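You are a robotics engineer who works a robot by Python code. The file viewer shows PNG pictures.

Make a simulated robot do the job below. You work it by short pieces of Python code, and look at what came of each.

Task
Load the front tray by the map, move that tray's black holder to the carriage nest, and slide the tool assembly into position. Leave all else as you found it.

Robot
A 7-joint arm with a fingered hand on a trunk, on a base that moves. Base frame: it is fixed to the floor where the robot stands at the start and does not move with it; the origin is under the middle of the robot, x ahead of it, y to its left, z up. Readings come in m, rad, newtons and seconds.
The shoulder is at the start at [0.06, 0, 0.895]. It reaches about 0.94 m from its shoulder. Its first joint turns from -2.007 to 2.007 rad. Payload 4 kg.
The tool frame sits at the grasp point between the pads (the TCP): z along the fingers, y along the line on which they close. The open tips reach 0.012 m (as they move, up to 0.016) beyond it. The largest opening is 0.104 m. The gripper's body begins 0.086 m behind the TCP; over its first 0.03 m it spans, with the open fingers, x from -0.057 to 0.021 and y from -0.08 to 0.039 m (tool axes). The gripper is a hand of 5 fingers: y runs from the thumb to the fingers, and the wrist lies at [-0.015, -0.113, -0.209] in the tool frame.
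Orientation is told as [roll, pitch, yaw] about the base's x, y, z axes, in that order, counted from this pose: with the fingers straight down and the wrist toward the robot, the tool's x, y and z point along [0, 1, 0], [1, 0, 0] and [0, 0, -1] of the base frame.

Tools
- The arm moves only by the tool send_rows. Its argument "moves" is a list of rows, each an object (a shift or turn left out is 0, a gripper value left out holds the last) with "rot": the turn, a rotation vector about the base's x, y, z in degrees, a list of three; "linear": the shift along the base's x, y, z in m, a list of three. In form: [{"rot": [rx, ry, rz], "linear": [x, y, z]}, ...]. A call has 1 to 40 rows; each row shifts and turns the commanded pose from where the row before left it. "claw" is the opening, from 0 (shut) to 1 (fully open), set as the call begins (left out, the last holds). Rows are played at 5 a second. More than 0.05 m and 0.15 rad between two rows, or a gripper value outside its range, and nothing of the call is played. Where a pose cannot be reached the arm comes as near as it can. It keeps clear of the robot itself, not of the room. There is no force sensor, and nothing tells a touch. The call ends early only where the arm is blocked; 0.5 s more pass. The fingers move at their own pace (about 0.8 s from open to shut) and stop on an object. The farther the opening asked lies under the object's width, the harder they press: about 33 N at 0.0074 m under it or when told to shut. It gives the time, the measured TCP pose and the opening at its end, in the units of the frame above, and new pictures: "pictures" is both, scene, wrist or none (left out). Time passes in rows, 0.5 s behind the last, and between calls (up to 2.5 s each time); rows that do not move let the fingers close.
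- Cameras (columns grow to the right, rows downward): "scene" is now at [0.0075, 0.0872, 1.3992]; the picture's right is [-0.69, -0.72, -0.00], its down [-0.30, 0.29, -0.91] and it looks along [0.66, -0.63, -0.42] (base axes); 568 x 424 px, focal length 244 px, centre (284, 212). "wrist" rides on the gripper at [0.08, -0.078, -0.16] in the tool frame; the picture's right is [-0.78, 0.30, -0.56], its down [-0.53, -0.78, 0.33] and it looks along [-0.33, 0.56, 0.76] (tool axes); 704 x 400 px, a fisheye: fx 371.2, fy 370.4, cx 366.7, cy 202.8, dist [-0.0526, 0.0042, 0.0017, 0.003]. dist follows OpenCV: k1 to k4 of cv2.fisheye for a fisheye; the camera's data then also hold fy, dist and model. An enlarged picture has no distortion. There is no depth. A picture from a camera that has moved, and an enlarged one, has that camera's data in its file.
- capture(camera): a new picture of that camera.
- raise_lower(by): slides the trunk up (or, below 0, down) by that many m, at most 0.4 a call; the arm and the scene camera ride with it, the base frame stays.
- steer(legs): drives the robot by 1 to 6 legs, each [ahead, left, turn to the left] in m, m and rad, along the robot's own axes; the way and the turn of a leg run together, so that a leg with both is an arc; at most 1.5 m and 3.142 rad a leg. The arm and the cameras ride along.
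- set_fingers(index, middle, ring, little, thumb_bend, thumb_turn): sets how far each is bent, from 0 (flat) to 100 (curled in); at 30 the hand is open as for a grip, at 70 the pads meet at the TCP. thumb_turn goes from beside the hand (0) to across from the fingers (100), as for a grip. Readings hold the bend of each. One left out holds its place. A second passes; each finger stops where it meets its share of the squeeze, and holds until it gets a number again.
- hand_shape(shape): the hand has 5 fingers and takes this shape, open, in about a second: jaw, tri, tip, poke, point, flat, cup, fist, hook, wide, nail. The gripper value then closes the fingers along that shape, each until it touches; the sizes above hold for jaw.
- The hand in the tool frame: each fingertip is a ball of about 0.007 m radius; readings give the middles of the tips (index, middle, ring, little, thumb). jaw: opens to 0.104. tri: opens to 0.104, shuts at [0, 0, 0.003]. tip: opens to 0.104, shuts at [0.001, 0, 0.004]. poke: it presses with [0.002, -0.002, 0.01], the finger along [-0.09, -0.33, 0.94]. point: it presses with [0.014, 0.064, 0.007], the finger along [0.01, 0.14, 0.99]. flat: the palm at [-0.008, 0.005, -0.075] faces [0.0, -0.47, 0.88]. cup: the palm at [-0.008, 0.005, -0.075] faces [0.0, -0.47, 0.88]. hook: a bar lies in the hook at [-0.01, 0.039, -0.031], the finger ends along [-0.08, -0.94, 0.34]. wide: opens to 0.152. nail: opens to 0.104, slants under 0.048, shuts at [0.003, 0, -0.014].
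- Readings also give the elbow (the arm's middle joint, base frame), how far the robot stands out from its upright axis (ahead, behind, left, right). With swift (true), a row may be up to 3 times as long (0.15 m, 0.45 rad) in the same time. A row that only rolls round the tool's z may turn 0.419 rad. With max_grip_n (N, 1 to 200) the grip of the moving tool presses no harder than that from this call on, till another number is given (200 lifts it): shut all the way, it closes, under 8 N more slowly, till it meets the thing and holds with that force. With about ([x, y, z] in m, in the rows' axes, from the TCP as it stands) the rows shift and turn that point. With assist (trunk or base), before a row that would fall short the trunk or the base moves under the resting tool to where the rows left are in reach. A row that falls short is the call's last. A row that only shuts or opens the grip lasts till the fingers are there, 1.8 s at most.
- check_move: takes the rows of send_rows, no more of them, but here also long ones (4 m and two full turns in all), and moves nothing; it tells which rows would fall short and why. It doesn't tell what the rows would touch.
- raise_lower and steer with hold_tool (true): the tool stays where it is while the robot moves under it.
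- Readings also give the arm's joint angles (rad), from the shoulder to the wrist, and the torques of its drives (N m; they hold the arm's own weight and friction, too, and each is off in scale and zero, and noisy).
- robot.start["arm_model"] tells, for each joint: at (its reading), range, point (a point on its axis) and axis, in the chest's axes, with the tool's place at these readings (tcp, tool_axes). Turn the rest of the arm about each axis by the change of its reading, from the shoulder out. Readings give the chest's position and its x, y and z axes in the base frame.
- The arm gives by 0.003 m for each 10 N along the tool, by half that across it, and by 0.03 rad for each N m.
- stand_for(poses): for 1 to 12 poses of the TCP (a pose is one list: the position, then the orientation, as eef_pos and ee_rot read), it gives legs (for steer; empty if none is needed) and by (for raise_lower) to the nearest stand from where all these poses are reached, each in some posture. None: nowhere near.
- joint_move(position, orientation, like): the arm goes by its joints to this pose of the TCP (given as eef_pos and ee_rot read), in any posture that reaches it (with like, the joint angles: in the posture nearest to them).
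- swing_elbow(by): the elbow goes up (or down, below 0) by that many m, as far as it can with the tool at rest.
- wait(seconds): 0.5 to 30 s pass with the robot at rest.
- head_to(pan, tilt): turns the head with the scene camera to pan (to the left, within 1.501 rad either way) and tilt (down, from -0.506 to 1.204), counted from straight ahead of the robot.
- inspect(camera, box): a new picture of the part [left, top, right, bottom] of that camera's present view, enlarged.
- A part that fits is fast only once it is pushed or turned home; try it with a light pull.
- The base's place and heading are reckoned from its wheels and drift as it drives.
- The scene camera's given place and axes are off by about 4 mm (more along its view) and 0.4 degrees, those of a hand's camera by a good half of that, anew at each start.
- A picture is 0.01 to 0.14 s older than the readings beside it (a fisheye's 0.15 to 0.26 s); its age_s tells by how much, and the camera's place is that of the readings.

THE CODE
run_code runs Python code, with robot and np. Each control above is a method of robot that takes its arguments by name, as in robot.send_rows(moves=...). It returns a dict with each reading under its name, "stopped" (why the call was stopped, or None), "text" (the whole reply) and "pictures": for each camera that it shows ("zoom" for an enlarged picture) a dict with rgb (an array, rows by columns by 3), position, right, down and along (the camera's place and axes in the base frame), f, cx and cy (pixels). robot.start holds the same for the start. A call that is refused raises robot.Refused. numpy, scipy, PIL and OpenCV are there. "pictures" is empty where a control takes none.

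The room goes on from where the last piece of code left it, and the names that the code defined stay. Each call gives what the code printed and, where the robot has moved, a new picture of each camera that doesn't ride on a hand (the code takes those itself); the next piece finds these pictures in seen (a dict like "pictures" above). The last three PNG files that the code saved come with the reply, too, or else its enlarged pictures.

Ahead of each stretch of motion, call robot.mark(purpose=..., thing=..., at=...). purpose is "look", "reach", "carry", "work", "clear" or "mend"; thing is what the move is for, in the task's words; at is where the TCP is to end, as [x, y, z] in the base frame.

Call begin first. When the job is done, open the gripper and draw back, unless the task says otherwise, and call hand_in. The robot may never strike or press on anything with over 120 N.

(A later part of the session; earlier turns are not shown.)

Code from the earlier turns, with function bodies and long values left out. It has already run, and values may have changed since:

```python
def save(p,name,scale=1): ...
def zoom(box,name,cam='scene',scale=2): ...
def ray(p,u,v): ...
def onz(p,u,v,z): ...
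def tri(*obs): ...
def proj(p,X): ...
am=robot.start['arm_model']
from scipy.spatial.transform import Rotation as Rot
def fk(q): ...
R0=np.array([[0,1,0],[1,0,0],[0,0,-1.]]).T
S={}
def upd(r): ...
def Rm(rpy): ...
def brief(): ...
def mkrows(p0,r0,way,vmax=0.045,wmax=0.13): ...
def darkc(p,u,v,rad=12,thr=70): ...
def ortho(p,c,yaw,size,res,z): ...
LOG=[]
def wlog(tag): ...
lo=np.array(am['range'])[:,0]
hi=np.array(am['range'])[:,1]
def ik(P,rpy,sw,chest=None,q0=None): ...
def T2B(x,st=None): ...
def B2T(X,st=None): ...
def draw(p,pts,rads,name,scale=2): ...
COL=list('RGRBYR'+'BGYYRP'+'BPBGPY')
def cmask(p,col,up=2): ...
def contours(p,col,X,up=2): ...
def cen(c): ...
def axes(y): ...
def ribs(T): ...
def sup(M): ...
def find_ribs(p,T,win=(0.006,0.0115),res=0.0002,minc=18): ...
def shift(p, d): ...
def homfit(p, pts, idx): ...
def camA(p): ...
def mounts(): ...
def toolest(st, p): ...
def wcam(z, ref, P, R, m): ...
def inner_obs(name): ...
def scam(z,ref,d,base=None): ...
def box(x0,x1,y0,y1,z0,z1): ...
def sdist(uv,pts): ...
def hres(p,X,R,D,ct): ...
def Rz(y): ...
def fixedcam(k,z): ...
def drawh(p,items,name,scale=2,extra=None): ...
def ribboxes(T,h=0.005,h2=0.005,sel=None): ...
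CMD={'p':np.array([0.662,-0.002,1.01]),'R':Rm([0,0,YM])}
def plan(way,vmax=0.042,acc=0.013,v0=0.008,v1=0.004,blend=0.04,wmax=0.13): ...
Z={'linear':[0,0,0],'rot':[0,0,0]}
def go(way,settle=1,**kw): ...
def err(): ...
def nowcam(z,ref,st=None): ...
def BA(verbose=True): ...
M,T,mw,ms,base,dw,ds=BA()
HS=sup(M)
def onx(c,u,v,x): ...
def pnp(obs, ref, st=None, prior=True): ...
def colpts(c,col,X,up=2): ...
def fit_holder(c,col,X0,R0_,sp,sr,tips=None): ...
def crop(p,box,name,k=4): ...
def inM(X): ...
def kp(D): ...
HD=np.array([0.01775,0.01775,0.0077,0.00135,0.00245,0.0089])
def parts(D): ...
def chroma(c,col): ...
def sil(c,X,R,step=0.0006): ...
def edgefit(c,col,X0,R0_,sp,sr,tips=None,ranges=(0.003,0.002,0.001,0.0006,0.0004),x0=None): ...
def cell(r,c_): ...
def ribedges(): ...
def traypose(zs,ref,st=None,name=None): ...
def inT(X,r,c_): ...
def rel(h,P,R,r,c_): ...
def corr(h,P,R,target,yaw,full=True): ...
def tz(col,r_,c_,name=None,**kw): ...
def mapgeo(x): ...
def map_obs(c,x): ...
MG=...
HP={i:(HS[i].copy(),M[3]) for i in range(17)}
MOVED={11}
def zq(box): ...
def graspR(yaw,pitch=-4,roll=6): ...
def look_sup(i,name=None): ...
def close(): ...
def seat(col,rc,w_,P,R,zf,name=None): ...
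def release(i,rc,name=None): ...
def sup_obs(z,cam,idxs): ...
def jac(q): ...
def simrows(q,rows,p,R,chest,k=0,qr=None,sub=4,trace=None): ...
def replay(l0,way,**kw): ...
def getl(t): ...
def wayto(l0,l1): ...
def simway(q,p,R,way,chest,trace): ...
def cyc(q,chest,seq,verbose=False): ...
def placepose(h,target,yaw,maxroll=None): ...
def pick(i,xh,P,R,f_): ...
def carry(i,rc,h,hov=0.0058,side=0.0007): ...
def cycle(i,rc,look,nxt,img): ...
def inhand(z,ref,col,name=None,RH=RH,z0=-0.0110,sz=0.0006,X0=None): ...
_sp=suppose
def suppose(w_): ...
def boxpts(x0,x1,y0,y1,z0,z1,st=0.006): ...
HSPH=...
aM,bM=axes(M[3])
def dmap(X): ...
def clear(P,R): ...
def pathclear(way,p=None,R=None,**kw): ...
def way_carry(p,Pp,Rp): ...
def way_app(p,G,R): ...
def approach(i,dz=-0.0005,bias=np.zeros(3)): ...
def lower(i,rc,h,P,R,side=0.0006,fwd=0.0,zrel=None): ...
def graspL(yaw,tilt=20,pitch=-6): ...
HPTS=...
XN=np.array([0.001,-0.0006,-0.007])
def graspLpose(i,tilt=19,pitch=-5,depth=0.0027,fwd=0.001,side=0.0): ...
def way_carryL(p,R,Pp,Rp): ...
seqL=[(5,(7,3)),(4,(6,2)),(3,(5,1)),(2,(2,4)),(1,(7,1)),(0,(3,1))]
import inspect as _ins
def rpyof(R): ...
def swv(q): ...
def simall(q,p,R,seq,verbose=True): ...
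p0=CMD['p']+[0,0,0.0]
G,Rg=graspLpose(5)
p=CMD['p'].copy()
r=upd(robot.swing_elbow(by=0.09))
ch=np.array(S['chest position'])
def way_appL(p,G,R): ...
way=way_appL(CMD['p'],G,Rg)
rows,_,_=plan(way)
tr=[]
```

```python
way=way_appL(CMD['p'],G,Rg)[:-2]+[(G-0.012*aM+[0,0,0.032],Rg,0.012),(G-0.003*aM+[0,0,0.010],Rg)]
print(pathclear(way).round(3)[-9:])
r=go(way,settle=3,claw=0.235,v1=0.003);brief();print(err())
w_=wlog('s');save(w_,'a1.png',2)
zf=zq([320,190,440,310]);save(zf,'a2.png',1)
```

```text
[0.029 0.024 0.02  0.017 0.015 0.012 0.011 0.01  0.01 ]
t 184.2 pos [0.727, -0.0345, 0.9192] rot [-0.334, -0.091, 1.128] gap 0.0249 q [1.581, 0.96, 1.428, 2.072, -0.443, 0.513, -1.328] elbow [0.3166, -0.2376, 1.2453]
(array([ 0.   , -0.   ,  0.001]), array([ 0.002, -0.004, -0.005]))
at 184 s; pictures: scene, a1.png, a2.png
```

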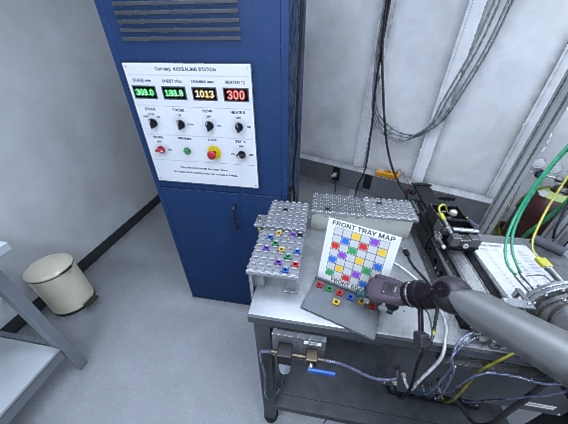

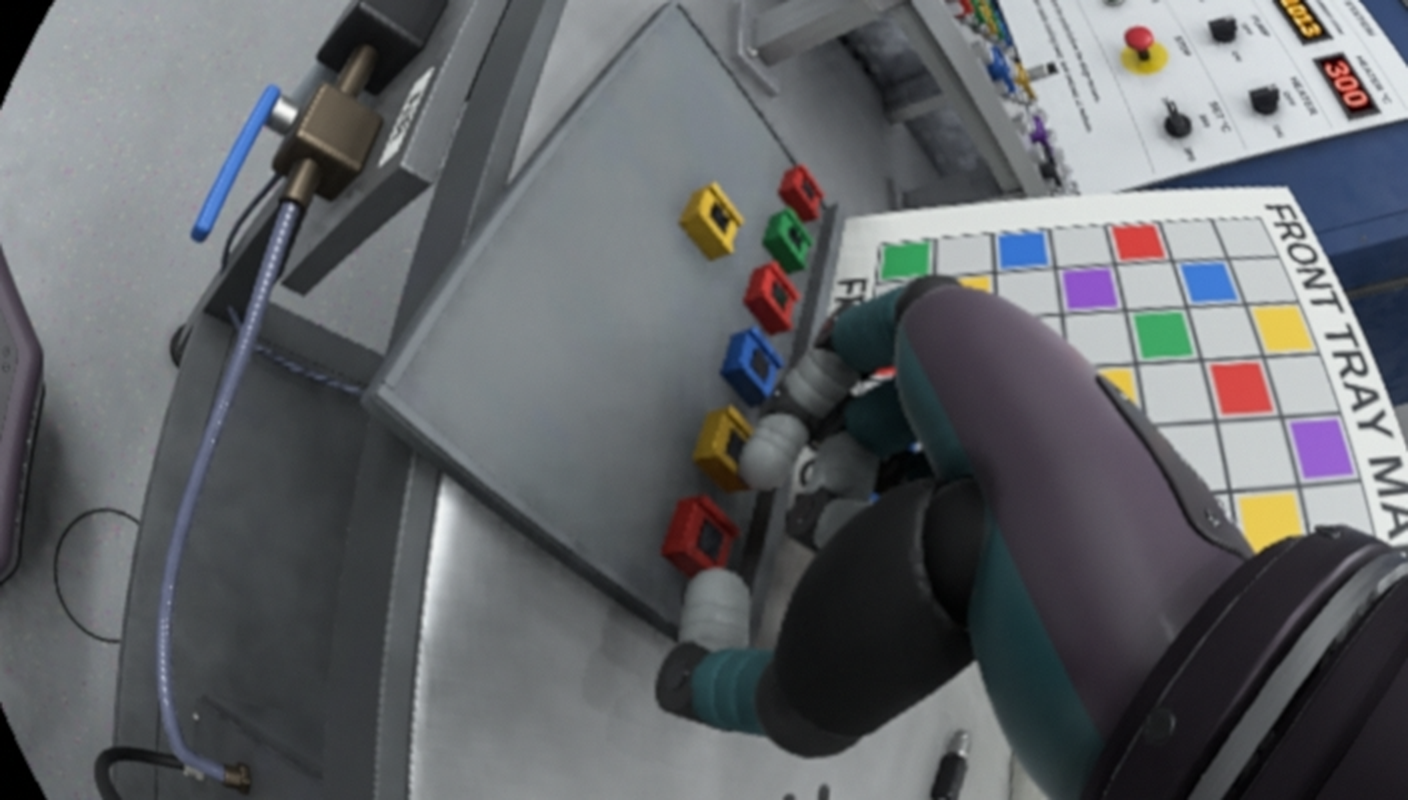

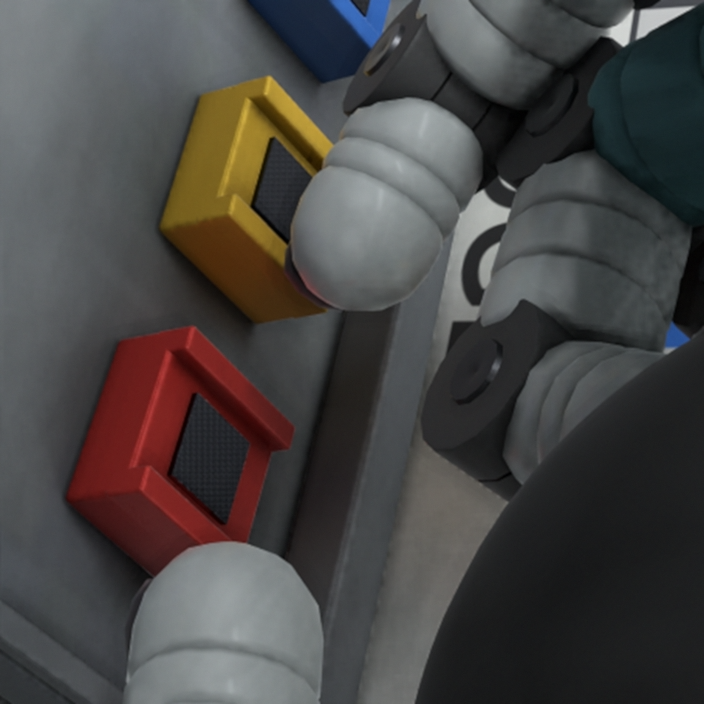

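```python
def supposeL(w_): return _sp(w_,([300,60,480,300],[420,80,704,300]))
def look_supL(i,name=None):
    w_=wlog('s');P,R,e=supposeL(w_);zf=zq([320,190,440,310]);c=wcam(zf,w_,P,R,mw)
    tips=P+np.array(S['fingertips'])[[0,4]]@R.T
    f_=edgefit(c,COL[i],HP[i][0],Rz(HP[i][1]),[0.002,0.002,1e-5],[1e-4,1e-4,0.15],tips)
    xh=(f_[0]-P)@R;a,b=axes(HP[i][1])
    print(' true-cmd',(P-CMD['p'])*1000,e,'| holder moved',(f_[0]-HP[i][0])[:2]*1000,round(np.degrees(f_[2][2]),1),f_[3],'| in tool',xh*1000)
    print('  tips rel holder (fwd,left,up)',[((t-f_[0])@np.c_[a,b,[0,0,1]]*1000).round(1) for t in tips],'map clear',round(clear(P,R)*1000,1))
    if name: drawh(c,[f_[:2]],name,1)
    return P,R,f_,xh
look=look_supL(5,'a3.png')
print(HP[5],HP[4],np.degrees(Rot.from_matrix(look[1]@CMD['R'].T).as_rotvec()))
zt=zoom([235,190,325,290],'a4.png',scale=1)
```

```text
true-cmd [-0.587 -1.372  1.852] ([6, 9], 1.22) | holder moved [0.244 1.156] -1.3 (214, 271, 0.067) | in tool [0.582 1.226 3.036]
  tips rel holder (fwd,left,up) [array([-7.1, 17.2, 16.9]), array([ -7.9, -23.9,  13.5])] map clear 10.5
(array([ 0.727, -0.035,  0.917]), np.float64(-0.4378763393996613)) (array([ 0.741, -0.006,  0.917]), np.float64(-0.4378763393996613)) [ 0.068 -0.278 -0.235]
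at 184 s; pictures: a3.png, a4.png
```

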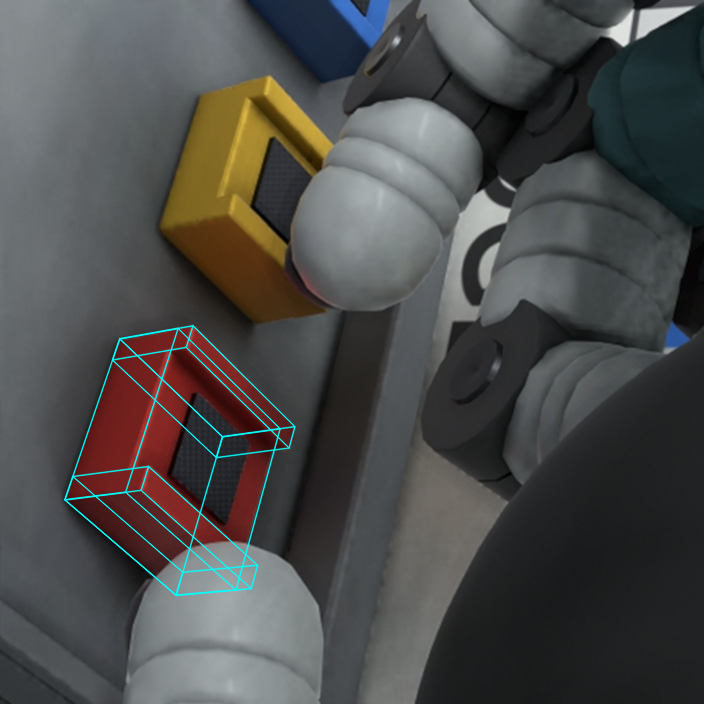

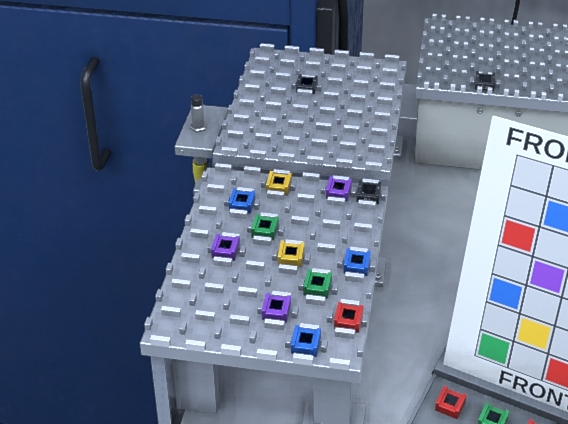

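```python
P,R,f_,xh=look
a,b=axes(HP[5][1])
Pd=f_[0]-[0,0,0.0027]-0.001*a-R@XN
dP=Pd-P;print(dP*1000,(G-CMD['p'])*1000)
dP=0.65*dP+0.35*(G-CMD['p'])
r=go([(CMD['p']+dP,None)],settle=3,v0=0.004,v1=0.002,acc=0.003);print(err())
look=look_supL(5,'a3.png')
```

```text
[  3.577   1.249 -11.836] [  2.717  -1.272 -10.   ]
(array([-0.001,  0.001,  0.004]), array([ 0.005, -0.004, -0.004]))
 true-cmd [-0.346 -0.205  3.24 ] ([5, 9], 1.15) | holder moved [0.372 1.008] -1.0 (209, 272, 0.066) | in tool [-0.508 -0.824 -7.212]
  tips rel holder (fwd,left,up) [array([-4.8, 18.7,  7.9]), array([ -5.5, -21. ,   3.7])] map clear 5.6
at 186 s; pictures: scene, a3.png
```

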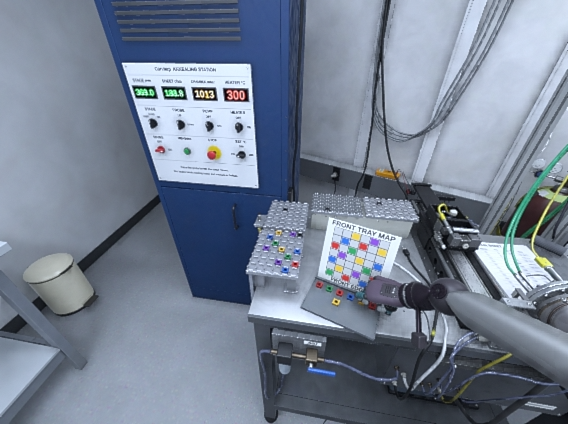

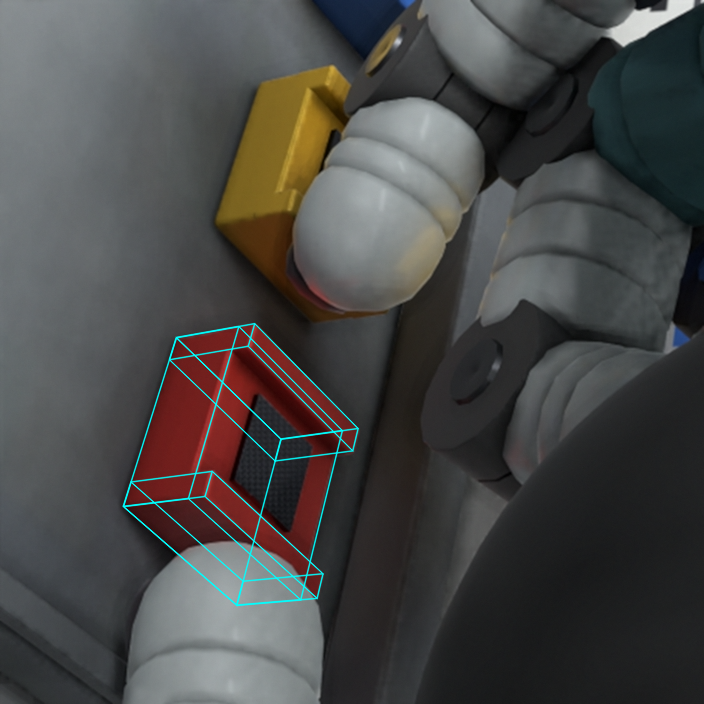

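```python
r=upd(robot.capture(camera='wrist'));print(r['text'][:900]);print(err())
look=look_supL(5,'a3.png')
z1=zoom([345,265,405,315],'a4.png',scale=2)
z2_=zoom([330,120,530,330],'a5.png',cam='wrist',scale=1)
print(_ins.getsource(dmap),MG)
```

```text
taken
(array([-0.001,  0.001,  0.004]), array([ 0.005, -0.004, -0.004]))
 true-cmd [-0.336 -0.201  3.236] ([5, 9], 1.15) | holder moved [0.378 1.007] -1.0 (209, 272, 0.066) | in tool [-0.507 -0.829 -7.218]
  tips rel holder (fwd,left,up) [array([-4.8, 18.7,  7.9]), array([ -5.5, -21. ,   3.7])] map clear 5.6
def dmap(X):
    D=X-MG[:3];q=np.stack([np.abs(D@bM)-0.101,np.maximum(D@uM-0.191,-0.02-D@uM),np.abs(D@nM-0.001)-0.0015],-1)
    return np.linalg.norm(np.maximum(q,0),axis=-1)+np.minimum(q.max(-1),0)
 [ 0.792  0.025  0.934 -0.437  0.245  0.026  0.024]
at 186 s; pictures: a3.png, a4.png, a5.png
```

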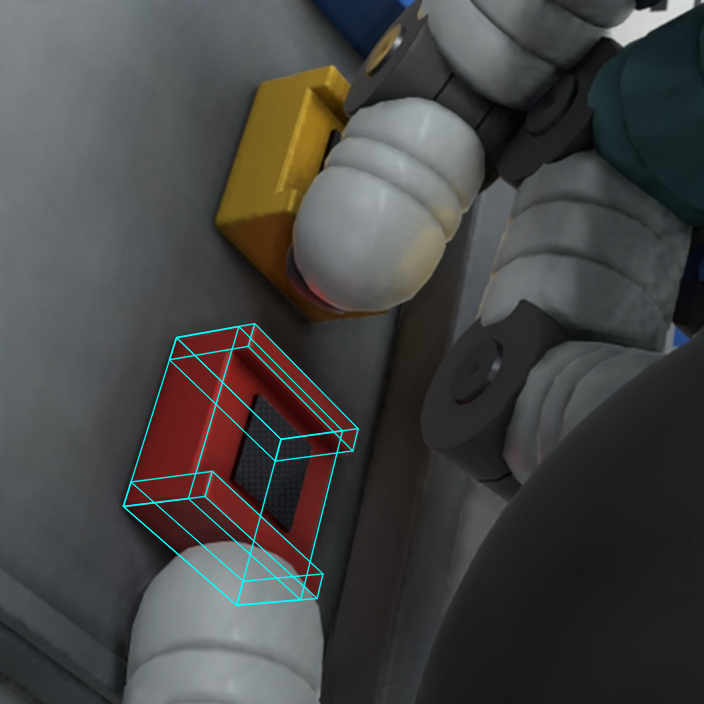

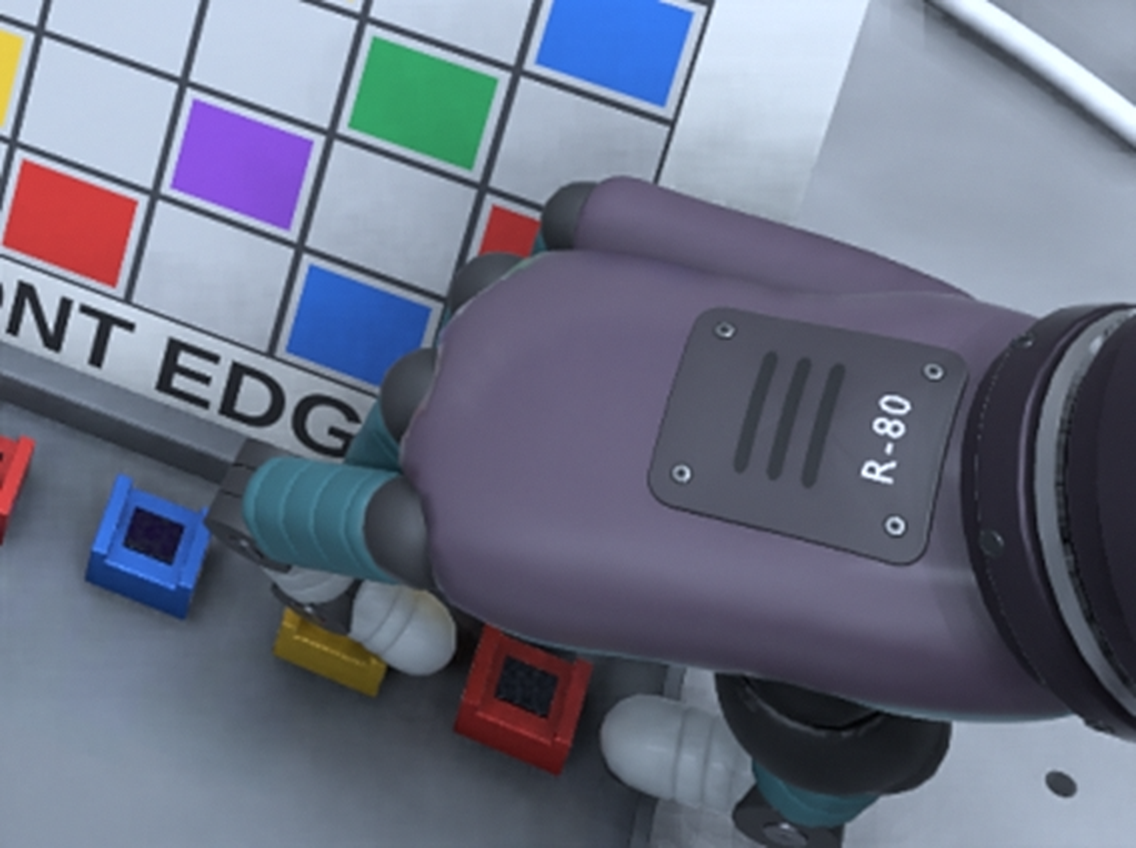

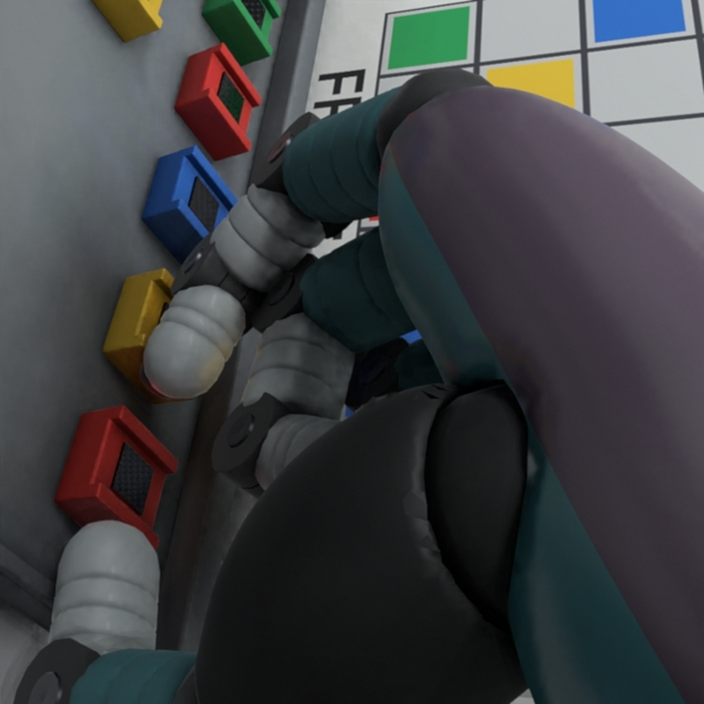

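```python
for tag,st,p in LOG[-4:]: print(tag,st['time_s'],st['eef_pos'],st['fingertips'][0],st['fingertips'][4],st['bend'],st['joint torques'],st['joint angles'])
P,R,f_,xh=look
w1=[l for l in LOG if abs(l[1]['time_s']-184.2)<0.3][-1]
zA=zq([270,230,390,350]);save(zA,'a4.png',1)
w_=LOG[-1][2];cA=wcam(zA,w_,P,R,mw)
```

```text
s 184.2 [0.727, -0.0345, 0.9192] [0.0023, 0.0199, -0.0137] [0.0028, -0.0214, -0.0143] [71.0, 93.0, 95.0, 96.0, 50.0, 100.0] [0.35, -14.19, 4.86, -4.73, 0.41, -0.4, 0.01] [1.581, 0.96, 1.428, 2.072, -0.443, 0.513, -1.328]
s 184.2 [0.727, -0.0345, 0.9192] [0.0023, 0.0199, -0.0137] [0.0028, -0.0214, -0.0143] [71.0, 93.0, 95.0, 96.0, 50.0, 100.0] [0.35, -14.19, 4.86, -4.73, 0.41, -0.4, 0.01] [1.581, 0.96, 1.428, 2.072, -0.443, 0.513, -1.328]
s 185.6 [0.7291, -0.0329, 0.911] [0.0021, 0.0185, -0.0146] [0.0028, -0.0214, -0.0143] [71.0, 93.0, 95.0, 96.0, 50.0, 100.0] [0.28, -13.24, 3.84, -3.8, 0.02, -0.13, -0.05] [1.559, 0.976, 1.398, 2.07, -0.456, 0.492, -1.333]
s 185.6 [0.7291, -0.0329, 0.911] [0.0021, 0.0185, -0.0146] [0.0028, -0.0214, -0.0143] [71.0, 93.0, 95.0, 96.0, 50.0, 100.0] [0.28, -13.24, 3.84, -3.8, 0.02, -0.13, -0.05] [1.559, 0.976, 1.398, 2.07, -0.456, 0.492, -1.333]
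at 186 s; pictures: a4.png
```

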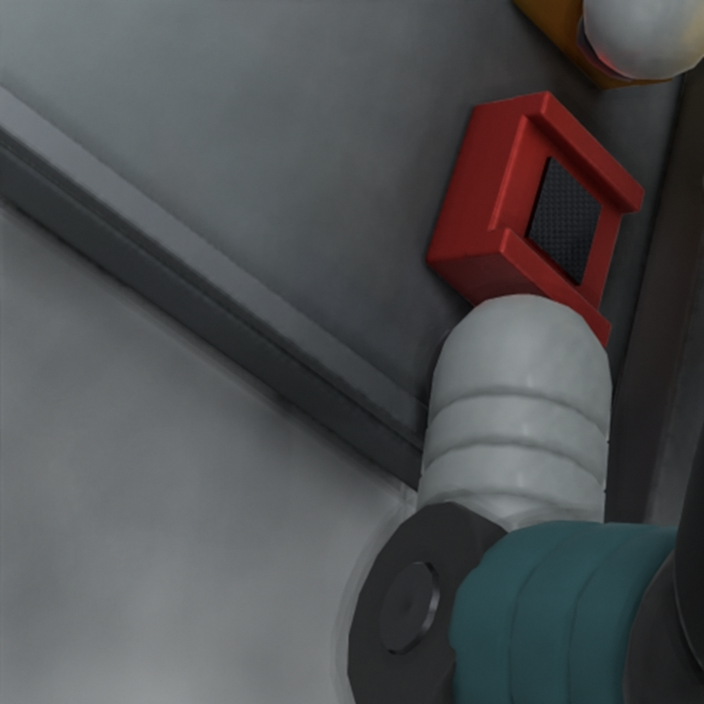

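```python
r=upd(robot.send_rows(moves=[Z],claw=0.175));print(r['finger_gap'],r['fingertips'][0],r['fingertips'][4],r['joint torques'],err())
look=look_supL(5,'a3.png')
z1=zoom([345,265,405,315],'a4.png',scale=1)
```

```text
0.0193 [0.0033, 0.0158, -0.014] [0.0028, -0.0175, -0.0157] [-0.06, -14.19, 4.9, -4.5, 0.33, -0.44, 0.01] (array([-0.001, -0.001,  0.002]), array([ 0.004, -0.001, -0.002]))
 true-cmd [-0.379 -0.439  1.948] ([4, 9], 0.24) | holder moved [0.791 1.836] -1.0 (169, 272, 0.055) | in tool [-0.851  0.417 -8.341]
  tips rel holder (fwd,left,up) [array([-5.7, 15. ,  5.3]), array([ -5.9, -18.3,   4.1])] map clear 5.2
at 187 s; pictures: scene, a3.png, a4.png
```

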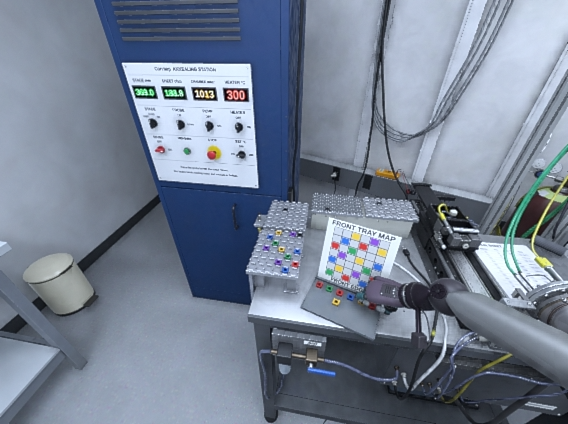

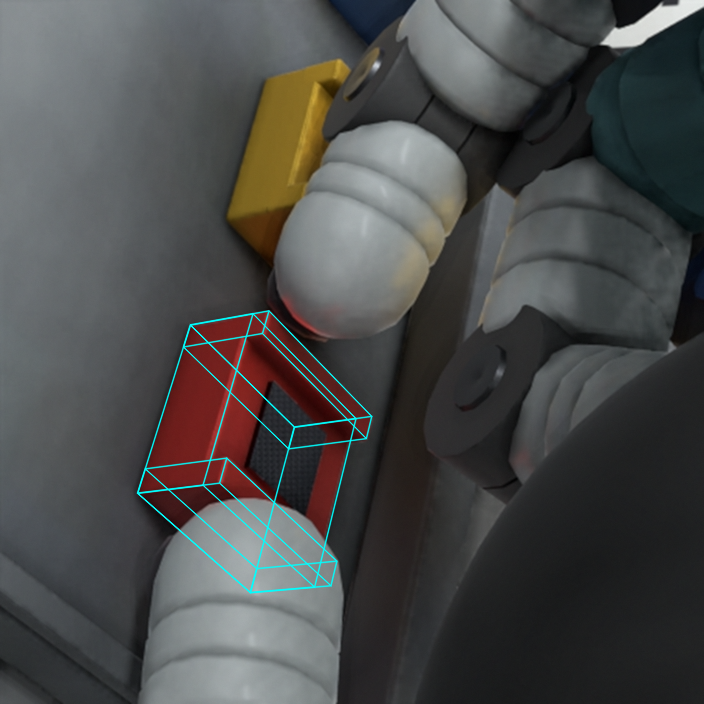

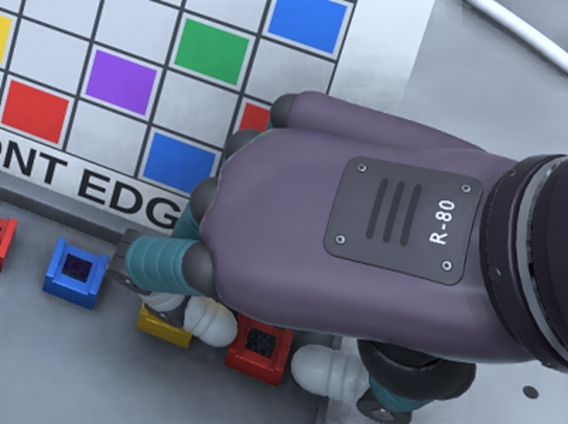

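```python
RHL=R0.T@Rz(-np.pi/2)
def inhandL(z,ref,col,name=None,z0=-0.009,sz=0.0006,X0=None):
    c=wcam(z,ref,np.zeros(3),np.eye(3),mw);tips=np.array(S['fingertips'])[[0,4]]
    if X0 is None: X0=np.array([0.0,-0.001,z0])
    best=None
    for ry,rg in((19,(0.0015,0.001,0.0006,0.0004)),(10,(0.002,0.001,0.0006,0.0004)),(0,(0.002,0.001,0.0006,0.0004)),(-10,(0.002,0.001,0.0006,0.0004)),(8,(0.003,0.002,0.001,0.0006,0.0004))):
        out=edgefit(c,col,X0,RHL,[0.002,0.0015,sz],[0.1,0.4,0.1],tips,ranges=rg,x0=[0,0,0,0.04,np.radians(ry),0])
        if out is None: continue
        sc=out[3][0]/(1+out[3][2]/0.1)
        if best is None or sc>best[0]: best=(sc,out)
    if best and name: drawh(c,[best[1][:2]],name,scale=1)
    return best[1] if best else None
close()
w_=wlog('c');P,R,e=supposeL(w_);xh=(HP[5][0]-P)@R;zf=zq([320,190,440,310]);h=inhandL(zf,w_,COL[5],'a3.png',z0=xh[2],sz=0.0004)
print(' at grip',xh*1000,h[0]*1000,np.degrees(h[2]).round(1),h[3],err())
assert 0.009<S['finger_gap']<0.018
robot.mark(purpose='carry',thing='red holder',at=cell(7,3).tolist())
p=CMD['p'].copy();r=go([(p-0.003*aM+[0,0,0.012],None)],settle=3,v0=0.005,v1=0.003,acc=0.003)
w_=wlog('c');zf=zq([320,190,440,310]);h=inhandL(zf,w_,COL[5],'a4.png',z0=h[0][2],sz=0.0005)
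print(' lifted',r['finger_gap'],h[0]*1000,np.degrees(h[2]).round(1),h[3],err())
```

```text
closed t 188.2 0.0131 [0.0027, 0.0136, -0.0136] [0.0025, -0.015, -0.0145] [73.0, 97.0, 98.0, 99.0, 50.0, 100.0]
 at grip [-0.739 -1.575 -8.117] [-0.503 -0.569 -8.235] [ 5.3 18.7  0.6] (139, 272, 0.034) (array([-0.001, -0.001,  0.002]), array([ 0.002, -0.002, -0.004]))
 lifted 0.0 [ 4.197 -4.066 -7.958] [-0.  30.3 -4.3] (82, 273, 0.017) (array([-0.   , -0.001,  0.001]), array([ 0.001, -0.001, -0.004]))
at 190 s; pictures: scene, a3.png, a4.png
```

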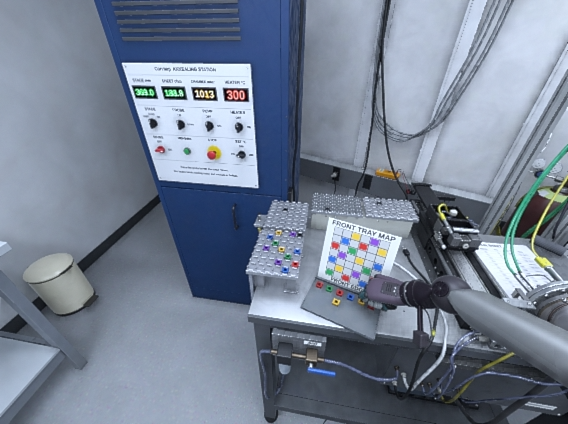

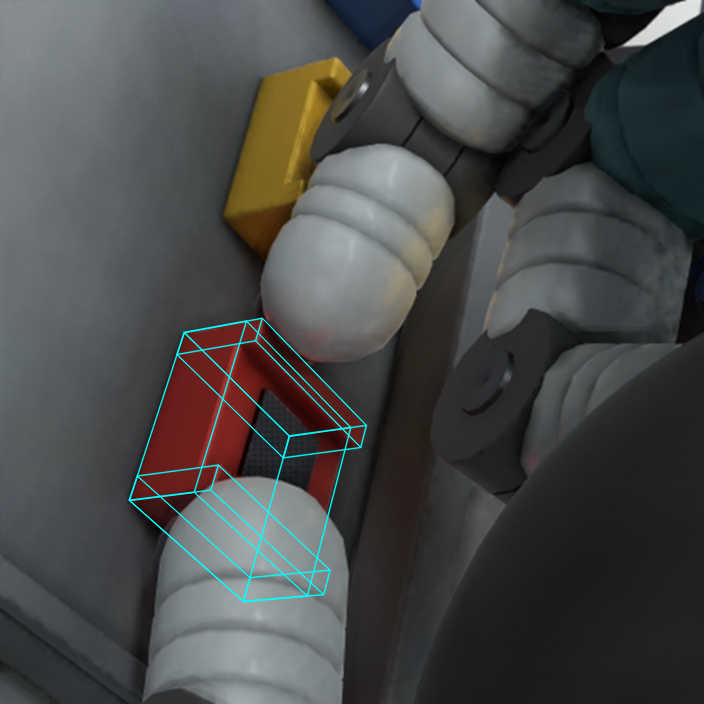

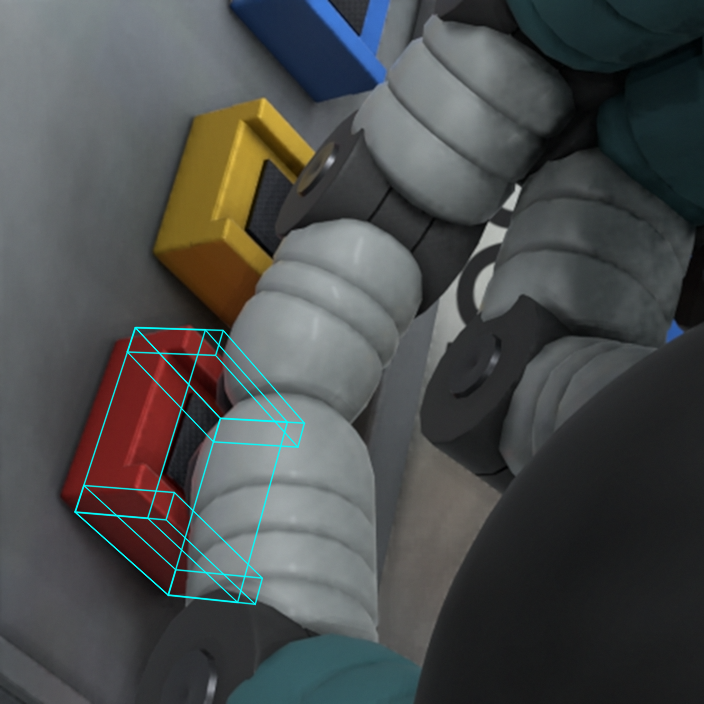

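```python
last=None
for k,(tag,st,p) in enumerate(LOG):
    if tag in 'ct' and st['time_s']!=last:
        last=st['time_s'];f=np.array(st['fingertips'])*1000
        print(k,tag,st['time_s'],st['finger_gap'],f[0],f[4],st['bend'],'z',st['eef_pos'][2],st['ee_rot'])
print(HD,HPTS.shape,HSPH)
```

```text
21 t 46.9 0.0123 [  4.4  13.  -14.7] [  2.4 -14.4 -15.1] [73.0, 98.0, 99.0, 100.0, 50.0, 100.0] z 0.9963 [0.152, -0.007, -0.077]
25 c 54.9 0.0123 [  3.   12.8 -13.2] [  2.8 -15.8 -14.5] [73.0, 97.0, 99.0, 99.0, 50.0, 100.0] z 0.9067 [0.102, -0.068, -0.438]
26 c 55.9 0.0118 [  3.   12.8 -13.2] [  3.1 -16.4 -12.7] [73.0, 99.0, 100.0, 100.0, 50.0, 100.0] z 0.9244 [0.1, -0.068, -0.438]
27 t 59.6 0.0117 [  3.   12.8 -13.2] [  3.1 -16.4 -12.7] [74.0, 99.0, 100.0, 100.0, 50.0, 100.0] z 1.0025 [0.134, -0.031, -0.102]
28 t 60.2 0.0117 [  3.   12.8 -13.2] [  3.1 -16.4 -12.7] [74.0, 99.0, 100.0, 100.0, 50.0, 100.0] z 0.9996 [0.132, -0.03, -0.1]
32 t 64.3 0.0119 [  2.9  12.9 -13.6] [  1.7 -15.6 -15.2] [73.0, 100.0, 100.0, 100.0, 50.0, 100.0] z 0.9974 [0.135, -0.03, -0.099]
36 c 71.1 0.0121 [  2.3  12.9 -13.7] [  2.4 -15.6 -14.4] [73.0, 97.0, 99.0, 99.0, 50.0, 100.0] z 0.9067 [0.104, -0.072, -0.438]
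37 t 74.8 0.0113 [  4.2  13.4 -12.4] [  1.5 -15.5 -14.8] [73.0, 99.0, 100.0, 100.0, 50.0, 100.0] z 1.0024 [0.139, -0.045, -0.122]
38 t 76.1 0.0113 [  4.2  13.4 -12.4] [  1.5 -15.5 -14.8] [73.0, 99.0, 100.0, 100.0, 50.0, 100.0] z 0.9961 [0.141, -0.045, -0.122]
41 c 83.5 0.0122 [  2.7  13.4 -12.8] [  2.5 -16.3 -15. ] [73.0, 96.0, 98.0, 99.0, 50.0, 100.0] z 0.9068 [0.1, -0.069, -0.437]
42 c 86.3 0.0119 [  2.7  13.4 -12.8] [  2.5 -16.3 -15. ] [73.0, 100.0, 100.0, 100.0, 50.0, 100.0] z 1.0282 [0.1, -0.069, -0.437]
43 t 91.4 0.0118 [  2.7  13.4 -12.8] [  2.5 -16.3 -15. ] [73.0, 100.0, 100.0, 100.0, 50.0, 100.0] z 1.0007 [0.104, -0.045, -0.124]
44 t 92.5 0.0118 [  2.7  13.4 -12.8] [  2.5 -16.3 -15. ] [73.0, 100.0, 100.0, 100.0, 50.0, 100.0] z 0.9959 [0.104, -0.045, -0.124]
47 c 98.2 0.0134 [  2.9  13.3 -14. ] [  3.1 -15.7 -14.7] [73.0, 96.0, 99.0, 99.0, 50.0, 100.0] z 0.906 [0.106, -0.066, -0.439]
48 t 102.0 0.0122 [  3.6  12.7 -12.8] [  2.5 -14.5 -14.7] [73.0, 99.0, 100.0, 100.0, 50.0, 100.0] z 1.0037 [0.154, -0.045, -0.118]
49 t 103.3 0.0122 [  3.6  12.7 -12.8] [  2.5 -14.5 -14.7] [73.0, 99.0, 100.0, 100.0, 50.0, 100.0] z 0.9962 [0.154, -0.045, -0.118]
54 c 109.3 0.0128 [  3.6  12.7 -12.6] [  3.  -15.6 -14.4] [73.0, 96.0, 98.0, 99.0, 50.0, 100.0] z 0.907 [0.101, -0.066, -0.439]
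55 t 112.5 0.0121 [  3.6  12.7 -12.6] [  3.  -15.6 -14.4] [74.0, 99.0, 100.0, 100.0, 50.0, 100.0] z 1.0024 [0.16, -0.048, -0.119]
56 t 113.6 0.0121 [  3.6  12.7 -12.6] [  3.  -15.6 -14.4] [74.0, 99.0, 100.0, 100.0, 50.0, 100.0] z 0.9967 [0.158, -0.049, -0.12]
59 c 120.5 0.0124 [  2.9  13.4 -13. ] [  3.5 -16.6 -14.8] [73.0, 97.0, 99.0, 100.0, 50.0, 100.0] z 0.905 [0.104, -0.073, -0.295]
60 t 125.7 0.0123 [  3.4  12.6 -13.5] [  3.5 -16.6 -14.8] [74.0, 100.0, 100.0, 100.0, 50.0, 100.0] z 1.0024 [0.154, -0.052, -0.117]
61 t 127.0 0.0123 [  3.4  12.6 -13.5] [  3.5 -16.6 -14.8] [74.0, 100.0, 100.0, 100.0, 50.0, 100.0] z 0.9975 [0.155, -0.053, -0.117]
64 c 134.5 0.0114 [  3.9  13.2 -13.3] [  3.1 -16.2 -14.5] [73.0, 97.0, 98.0, 99.0, 50.0, 100.0] z 0.907 [0.101, -0.069, -0.437]
65 t 138.2 0.0115 [  3.9  13.2 -13.3] [  3.  -15.9 -14.5] [74.0, 100.0, 100.0, 100.0, 50.0, 100.0] z 1.0031 [0.104, -0.044, -0.117]
66 t 139.4 0.0121 [  2.9  13.4 -12.7] [  3.7 -14.5 -15.2] [73.0, 100.0, 100.0, 100.0, 50.0, 100.0] z 0.9962 [0.104, -0.044, -0.119]
69 c 145.2 0.0124 [  3.   12.7 -12.7] [  3.4 -15.9 -15.3] [73.0, 96.0, 98.0, 99.0, 50.0, 100.0] z 0.9071 [0.099, -0.073, -0.438]
70 t 150.1 0.0118 [  3.   12.7 -12.7] [  2.6 -16.1 -14.8] [73.0, 99.0, 100.0, 100.0, 50.0, 100.0] z 1.0021 [0.155, -0.049, -0.118]
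71 t 151.1 0.0118 [  3.   12.7 -12.7] [  2.6 -16.1 -14.8] [73.0, 99.0, 100.0, 100.0, 50.0, 100.0] z 0.9975 [0.155, -0.049, -0.118]
74 c 157.5 0.0134 [  3.5  13.  -13.2] [  3.  -14.5 -15. ] [73.0, 96.0, 98.0, 99.0, 50.0, 100.0] z 0.9056 [0.106, -0.072, -0.438]
75 t 161.3 0.0128 [  2.6  12.6 -13.7] [  3.  -14.5 -15. ] [73.0, 100.0, 100.0, 100.0, 50.0, 100.0] z 1.0022 [0.153, -0.05, -0.118]
76 t 162.6 0.0128 [  2.6  12.6 -13.7] [  3.  -14.5 -15. ] [73.0, 100.0, 100.0, 100.0, 50.0, 100.0] z 0.9964 [0.153, -0.05, -0.118]
79 c 169.2 0.0118 [  2.7  13.6 -13.1] [  2.9 -16.4 -14.2] [73.0, 97.0, 98.0, 99.0, 50.0, 100.0] z 0.9058 [0.103, -0.071, -0.438]
80 t 172.9 0.011 [  2.7  13.6 -13.1] [  2.9 -16.9 -14.4] [73.0, 99.0, 100.0, 100.0, 50.0, 100.0] z 1.0021 [0.151, -0.043, -0.118]
81 t 174.2 0.011 [  2.7  13.6 -13.1] [  2.9 -16.9 -14.4] [73.0, 99.0, 100.0, 100.0, 50.0, 100.0] z 0.9968 [0.152, -0.045, -0.119]
88 c 188.2 0.0131 [  2.7  13.6 -13.6] [  2.5 -15.  -14.5] [73.0, 97.0, 98.0, 99.0, 50.0, 100.0] z 0.9094 [-0.332, -0.09, 1.129]
89 c 190.0 0.0 [  3.8   4.4 -13.7] [  3.2  -7.1 -16.6] [76.0, 94.0, 97.0, 98.0, 50.0, 100.0] z 0.9198 [-0.332, -0.089, 1.129]
[0.018 0.018 0.008 0.001 0.002 0.009] (2548, 3) [[-0.015 -0.113 -0.209  0.047]
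 [-0.015 -0.095 -0.185  0.047]
 [-0.015 -0.077 -0.161  0.047]
 [-0.015 -0.065 -0.145  0.047]
 [ 0.08  -0.078 -0.165  0.028]
 [ 0.05  -0.085 -0.17   0.015]]
at 190 s; pictures: none, as the robot has not moved
```

```python
z1=zoom([345,265,405,315],'a4.png',scale=2)
z2_=zoom([320,215,400,295],'a5.png',cam='wrist',scale=1)
print(S['fingertips'],S['bend'])
```

```text
[[0.0038, 0.0044, -0.0137], [-0.0089, -0.0039, -0.0495], [-0.0249, -0.0068, -0.0579], [-0.0364, -0.008, -0.064], [0.0032, -0.0071, -0.0166]] [76.0, 94.0, 97.0, 98.0, 50.0, 100.0]
at 190 s; pictures: a4.png, a5.png
```

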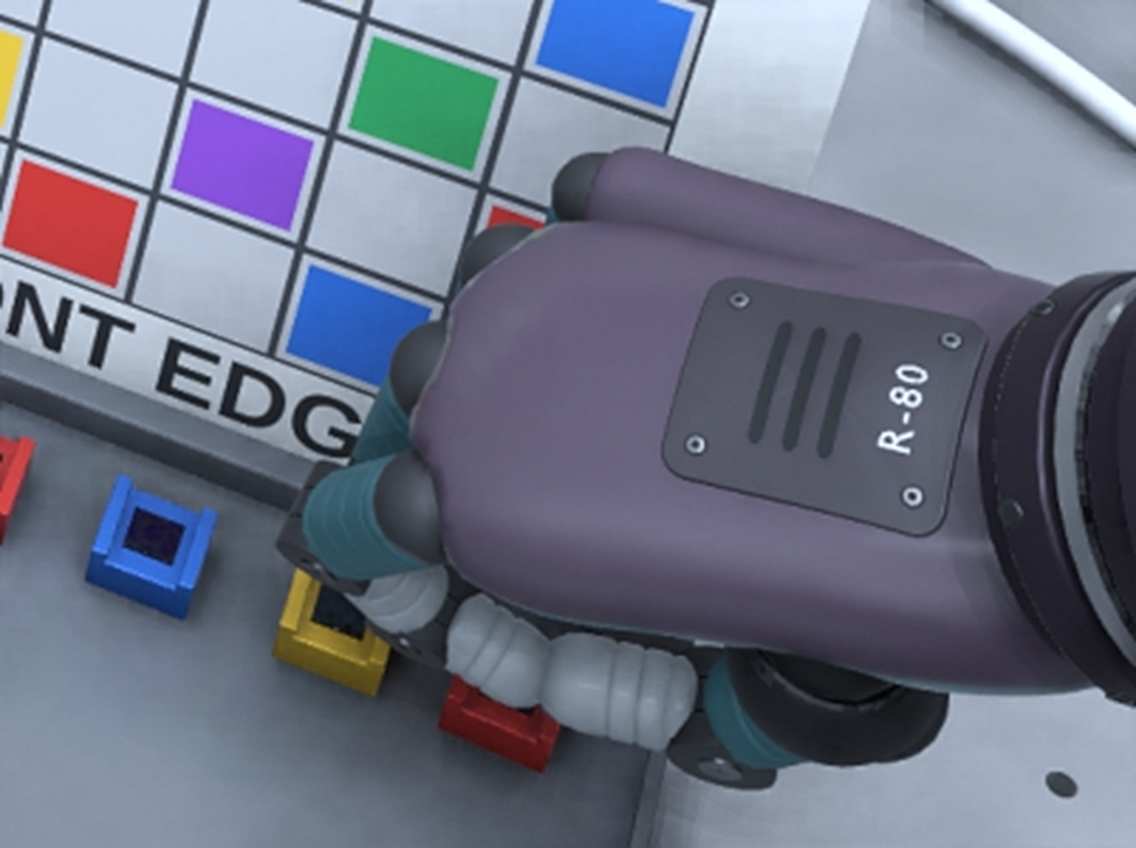

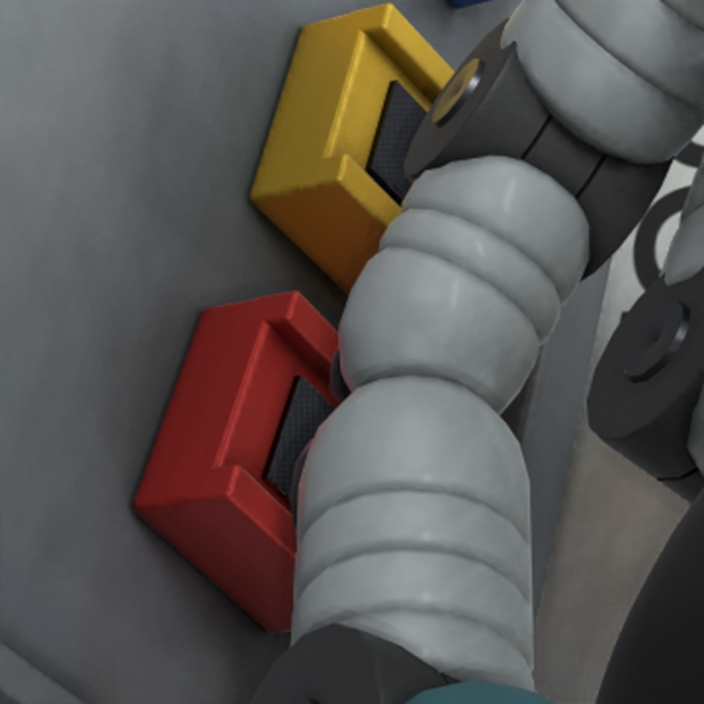

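```python
XB=np.array([0.003,-0.0012,-0.014])
def ballpose(X,yaw,tilt,fwd,h,side=0.0,pitch=-4):
    R=graspL(yaw,tilt,pitch);a,b=axes(yaw)
    return X+[0,0,0.00135+h]-fwd*a+side*b-R@XB,R
X,yaw=HS[5],HP[5][1]
print('tilt:',list(range(30,-11,-5)))
for fwd in (0,0.002,0.004,0.006,0.01,0.015,0.02,0.025,0.03,0.035,0.04):
    print(fwd,[round(clear(*ballpose(HS[3],yaw,t,fwd,0.004))*1000,1) for t in range(30,-11,-5)])
for t in (28,19,5,-5):
    P_,R_=ballpose(HS[3],yaw,t,0.003,0.004);d=dmap(P_+HPTS@R_.T);k=d.argmin();print(t,HPTS[k],d[k],'lowest',(P_+HPTS@R_.T)[:,2].min())
for rc in ((7,3),(6,2),(5,1),(2,4),(7,1),(3,1)):
    print(rc,[round(clear(*ballpose(cell(*rc)+[0,0,0.003],T[3],t,0,0.005))*1000,1) for t in (10,0,-5,-10)])
print(HP.keys(),MOVED)
```

```text
tilt: [30, 25, 20, 15, 10, 5, 0, -5, -10]
0 [np.float64(11.3), np.float64(6.0), np.float64(1.0), np.float64(-0.4), np.float64(-1.5), np.float64(-1.5), np.float64(-5.0), np.float64(-16.5), np.float64(-28.0)]
0.002 [np.float64(13.3), np.float64(8.0), np.float64(2.9), np.float64(-1.5), np.float64(-1.1), np.float64(-1.5), np.float64(-3.0), np.float64(-14.5), np.float64(-26.1)]
0.004 [np.float64(15.2), np.float64(9.9), np.float64(4.8), np.float64(-0.1), np.float64(-1.5), np.float64(-1.5), np.float64(-1.5), np.float64(-12.6), np.float64(-24.1)]
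0.006 [np.float64(17.1), np.float64(11.9), np.float64(6.8), np.float64(1.9), np.float64(-1.2), np.float64(-1.5), np.float64(-1.5), np.float64(-10.7), np.float64(-22.2)]
0.01 [np.float64(21.0), np.float64(15.7), np.float64(10.7), np.float64(5.8), np.float64(1.1), np.float64(-0.9), np.float64(-1.5), np.float64(-6.8), np.float64(-18.3)]
0.015 [np.float64(25.9), np.float64(20.6), np.float64(15.5), np.float64(10.6), np.float64(6.0), np.float64(1.6), np.float64(-1.5), np.float64(-1.9), np.float64(-13.5)]
0.02 [np.float64(30.7), np.float64(25.5), np.float64(20.4), np.float64(15.5), np.float64(10.8), np.float64(6.5), np.float64(2.4), np.float64(-1.5), np.float64(-8.6)]
0.025 [np.float64(35.6), np.float64(30.3), np.float64(25.2), np.float64(20.3), np.float64(15.7), np.float64(11.3), np.float64(7.3), np.float64(1.4), np.float64(-3.8)]
0.03 [np.float64(40.4), np.float64(35.2), np.float64(30.1), np.float64(25.2), np.float64(20.5), np.float64(16.2), np.float64(12.1), np.float64(6.3), np.float64(0.4)]
0.035 [np.float64(45.3), np.float64(40.0), np.float64(34.9), np.float64(30.0), np.float64(25.4), np.float64(21.0), np.float64(17.0), np.float64(11.1), np.float64(5.3)]
0.04 [np.float64(50.1), np.float64(44.9), np.float64(39.8), np.float64(34.9), np.float64(30.2), np.float64(25.9), np.float64(21.8), np.float64(16.0), np.float64(10.1)]
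28 [-0.052 -0.015 -0.046] 0.012101481073363318 lowest 0.9144757523662841
19 [-0.052 -0.015 -0.046] 0.0028652035663697772 lowest 0.9175777682144252
5 [-0.045 -0.015 -0.053] -0.0014852099310274642 lowest 0.9223998856525409
-5 [-0.039 -0.015 -0.068] -0.0014896681532259193 lowest 0.9227476593954959
(7, 3) [np.float64(103.1), np.float64(80.3), np.float64(67.9), np.float64(55.9)]
(6, 2) [np.float64(94.6), np.float64(74.3), np.float64(65.0), np.float64(55.2)]
(5, 1) [np.float64(93.1), np.float64(77.0), np.float64(70.4), np.float64(65.2)]
(2, 4) [np.float64(14.0), np.float64(22.6), np.float64(28.8), np.float64(36.0)]
(7, 1) [np.float64(128.8), np.float64(105.9), np.float64(94.2), np.float64(83.0)]
(3, 1) [np.float64(71.1), np.float64(68.7), np.float64(69.8), np.float64(72.5)]
dict_keys([0, 1, 2, 3, 4, 5, 8]) {11}
at 190 s; pictures: none, as the robot has not moved
```

```python
robot.mark(purpose='mend',thing='red holder',at=G.tolist())
r=upd(robot.send_rows(moves=[Z],claw=0.2));print(r['finger_gap'],r['fingertips'][0],r['fingertips'][4],err())
MOVED.add(5)
HP[5]=(HS[5]+0.002*bM,HP[5][1])
look=look_supL(5,'a3.png')
P,R,f_,xh=look
print('holder 5 rel. start (fwd,left)',(f_[0]-HS[5])@aM*1000,(f_[0]-HS[5])@bM*1000)
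w_=LOG[-1][2];zf=zq([320,170,440,290]);c=wcam(zf,w_,P,R,mw);tips=P+np.array(S['fingertips'])[[0,4]]@R.T
f4=edgefit(c,COL[4],HP[4][0],Rz(HP[4][1]),[0.002,0.002,1e-5],[1e-4,1e-4,0.15],tips);print('holder 4',(f4[0]-HS[4])@aM*1000,(f4[0]-HS[4])@bM*1000,np.degrees(f4[2]),f4[3])
drawh(c,[f4[:2],f_[:2]],'a3.png',1)
lowp=HPTS[np.argsort(-HPTS[:,2])[:400]];print(lowp.min(0),lowp.max(0))
```

```text
0.0205 [0.002, 0.0179, -0.0142] [0.0028, -0.0182, -0.015] (array([-0.   , -0.001,  0.001]), array([ 0.001, -0.001, -0.004]))
 true-cmd [-0.46  -0.285  1.315] ([5, 9], 0.27) | holder moved [-0.263  2.037] -2.6 (195, 271, 0.065) | in tool [0.952 1.024 3.174]
  tips rel holder (fwd,left,up) [array([-6.6, 15.4, 17.5]), array([ -7.9, -20.6,  14.7])] map clear 11.1
holder 5 rel. start (fwd,left) -1.1018544870123876 3.7330705838968807
holder 4 0.3245084248579349 -0.23274409378799252 [ 0.   -0.    0.19] (202, 270, 0.035)
[-0.037 -0.068 -0.031] [ 0.022  0.056 -0.014]
at 191 s; pictures: scene, a3.png
```

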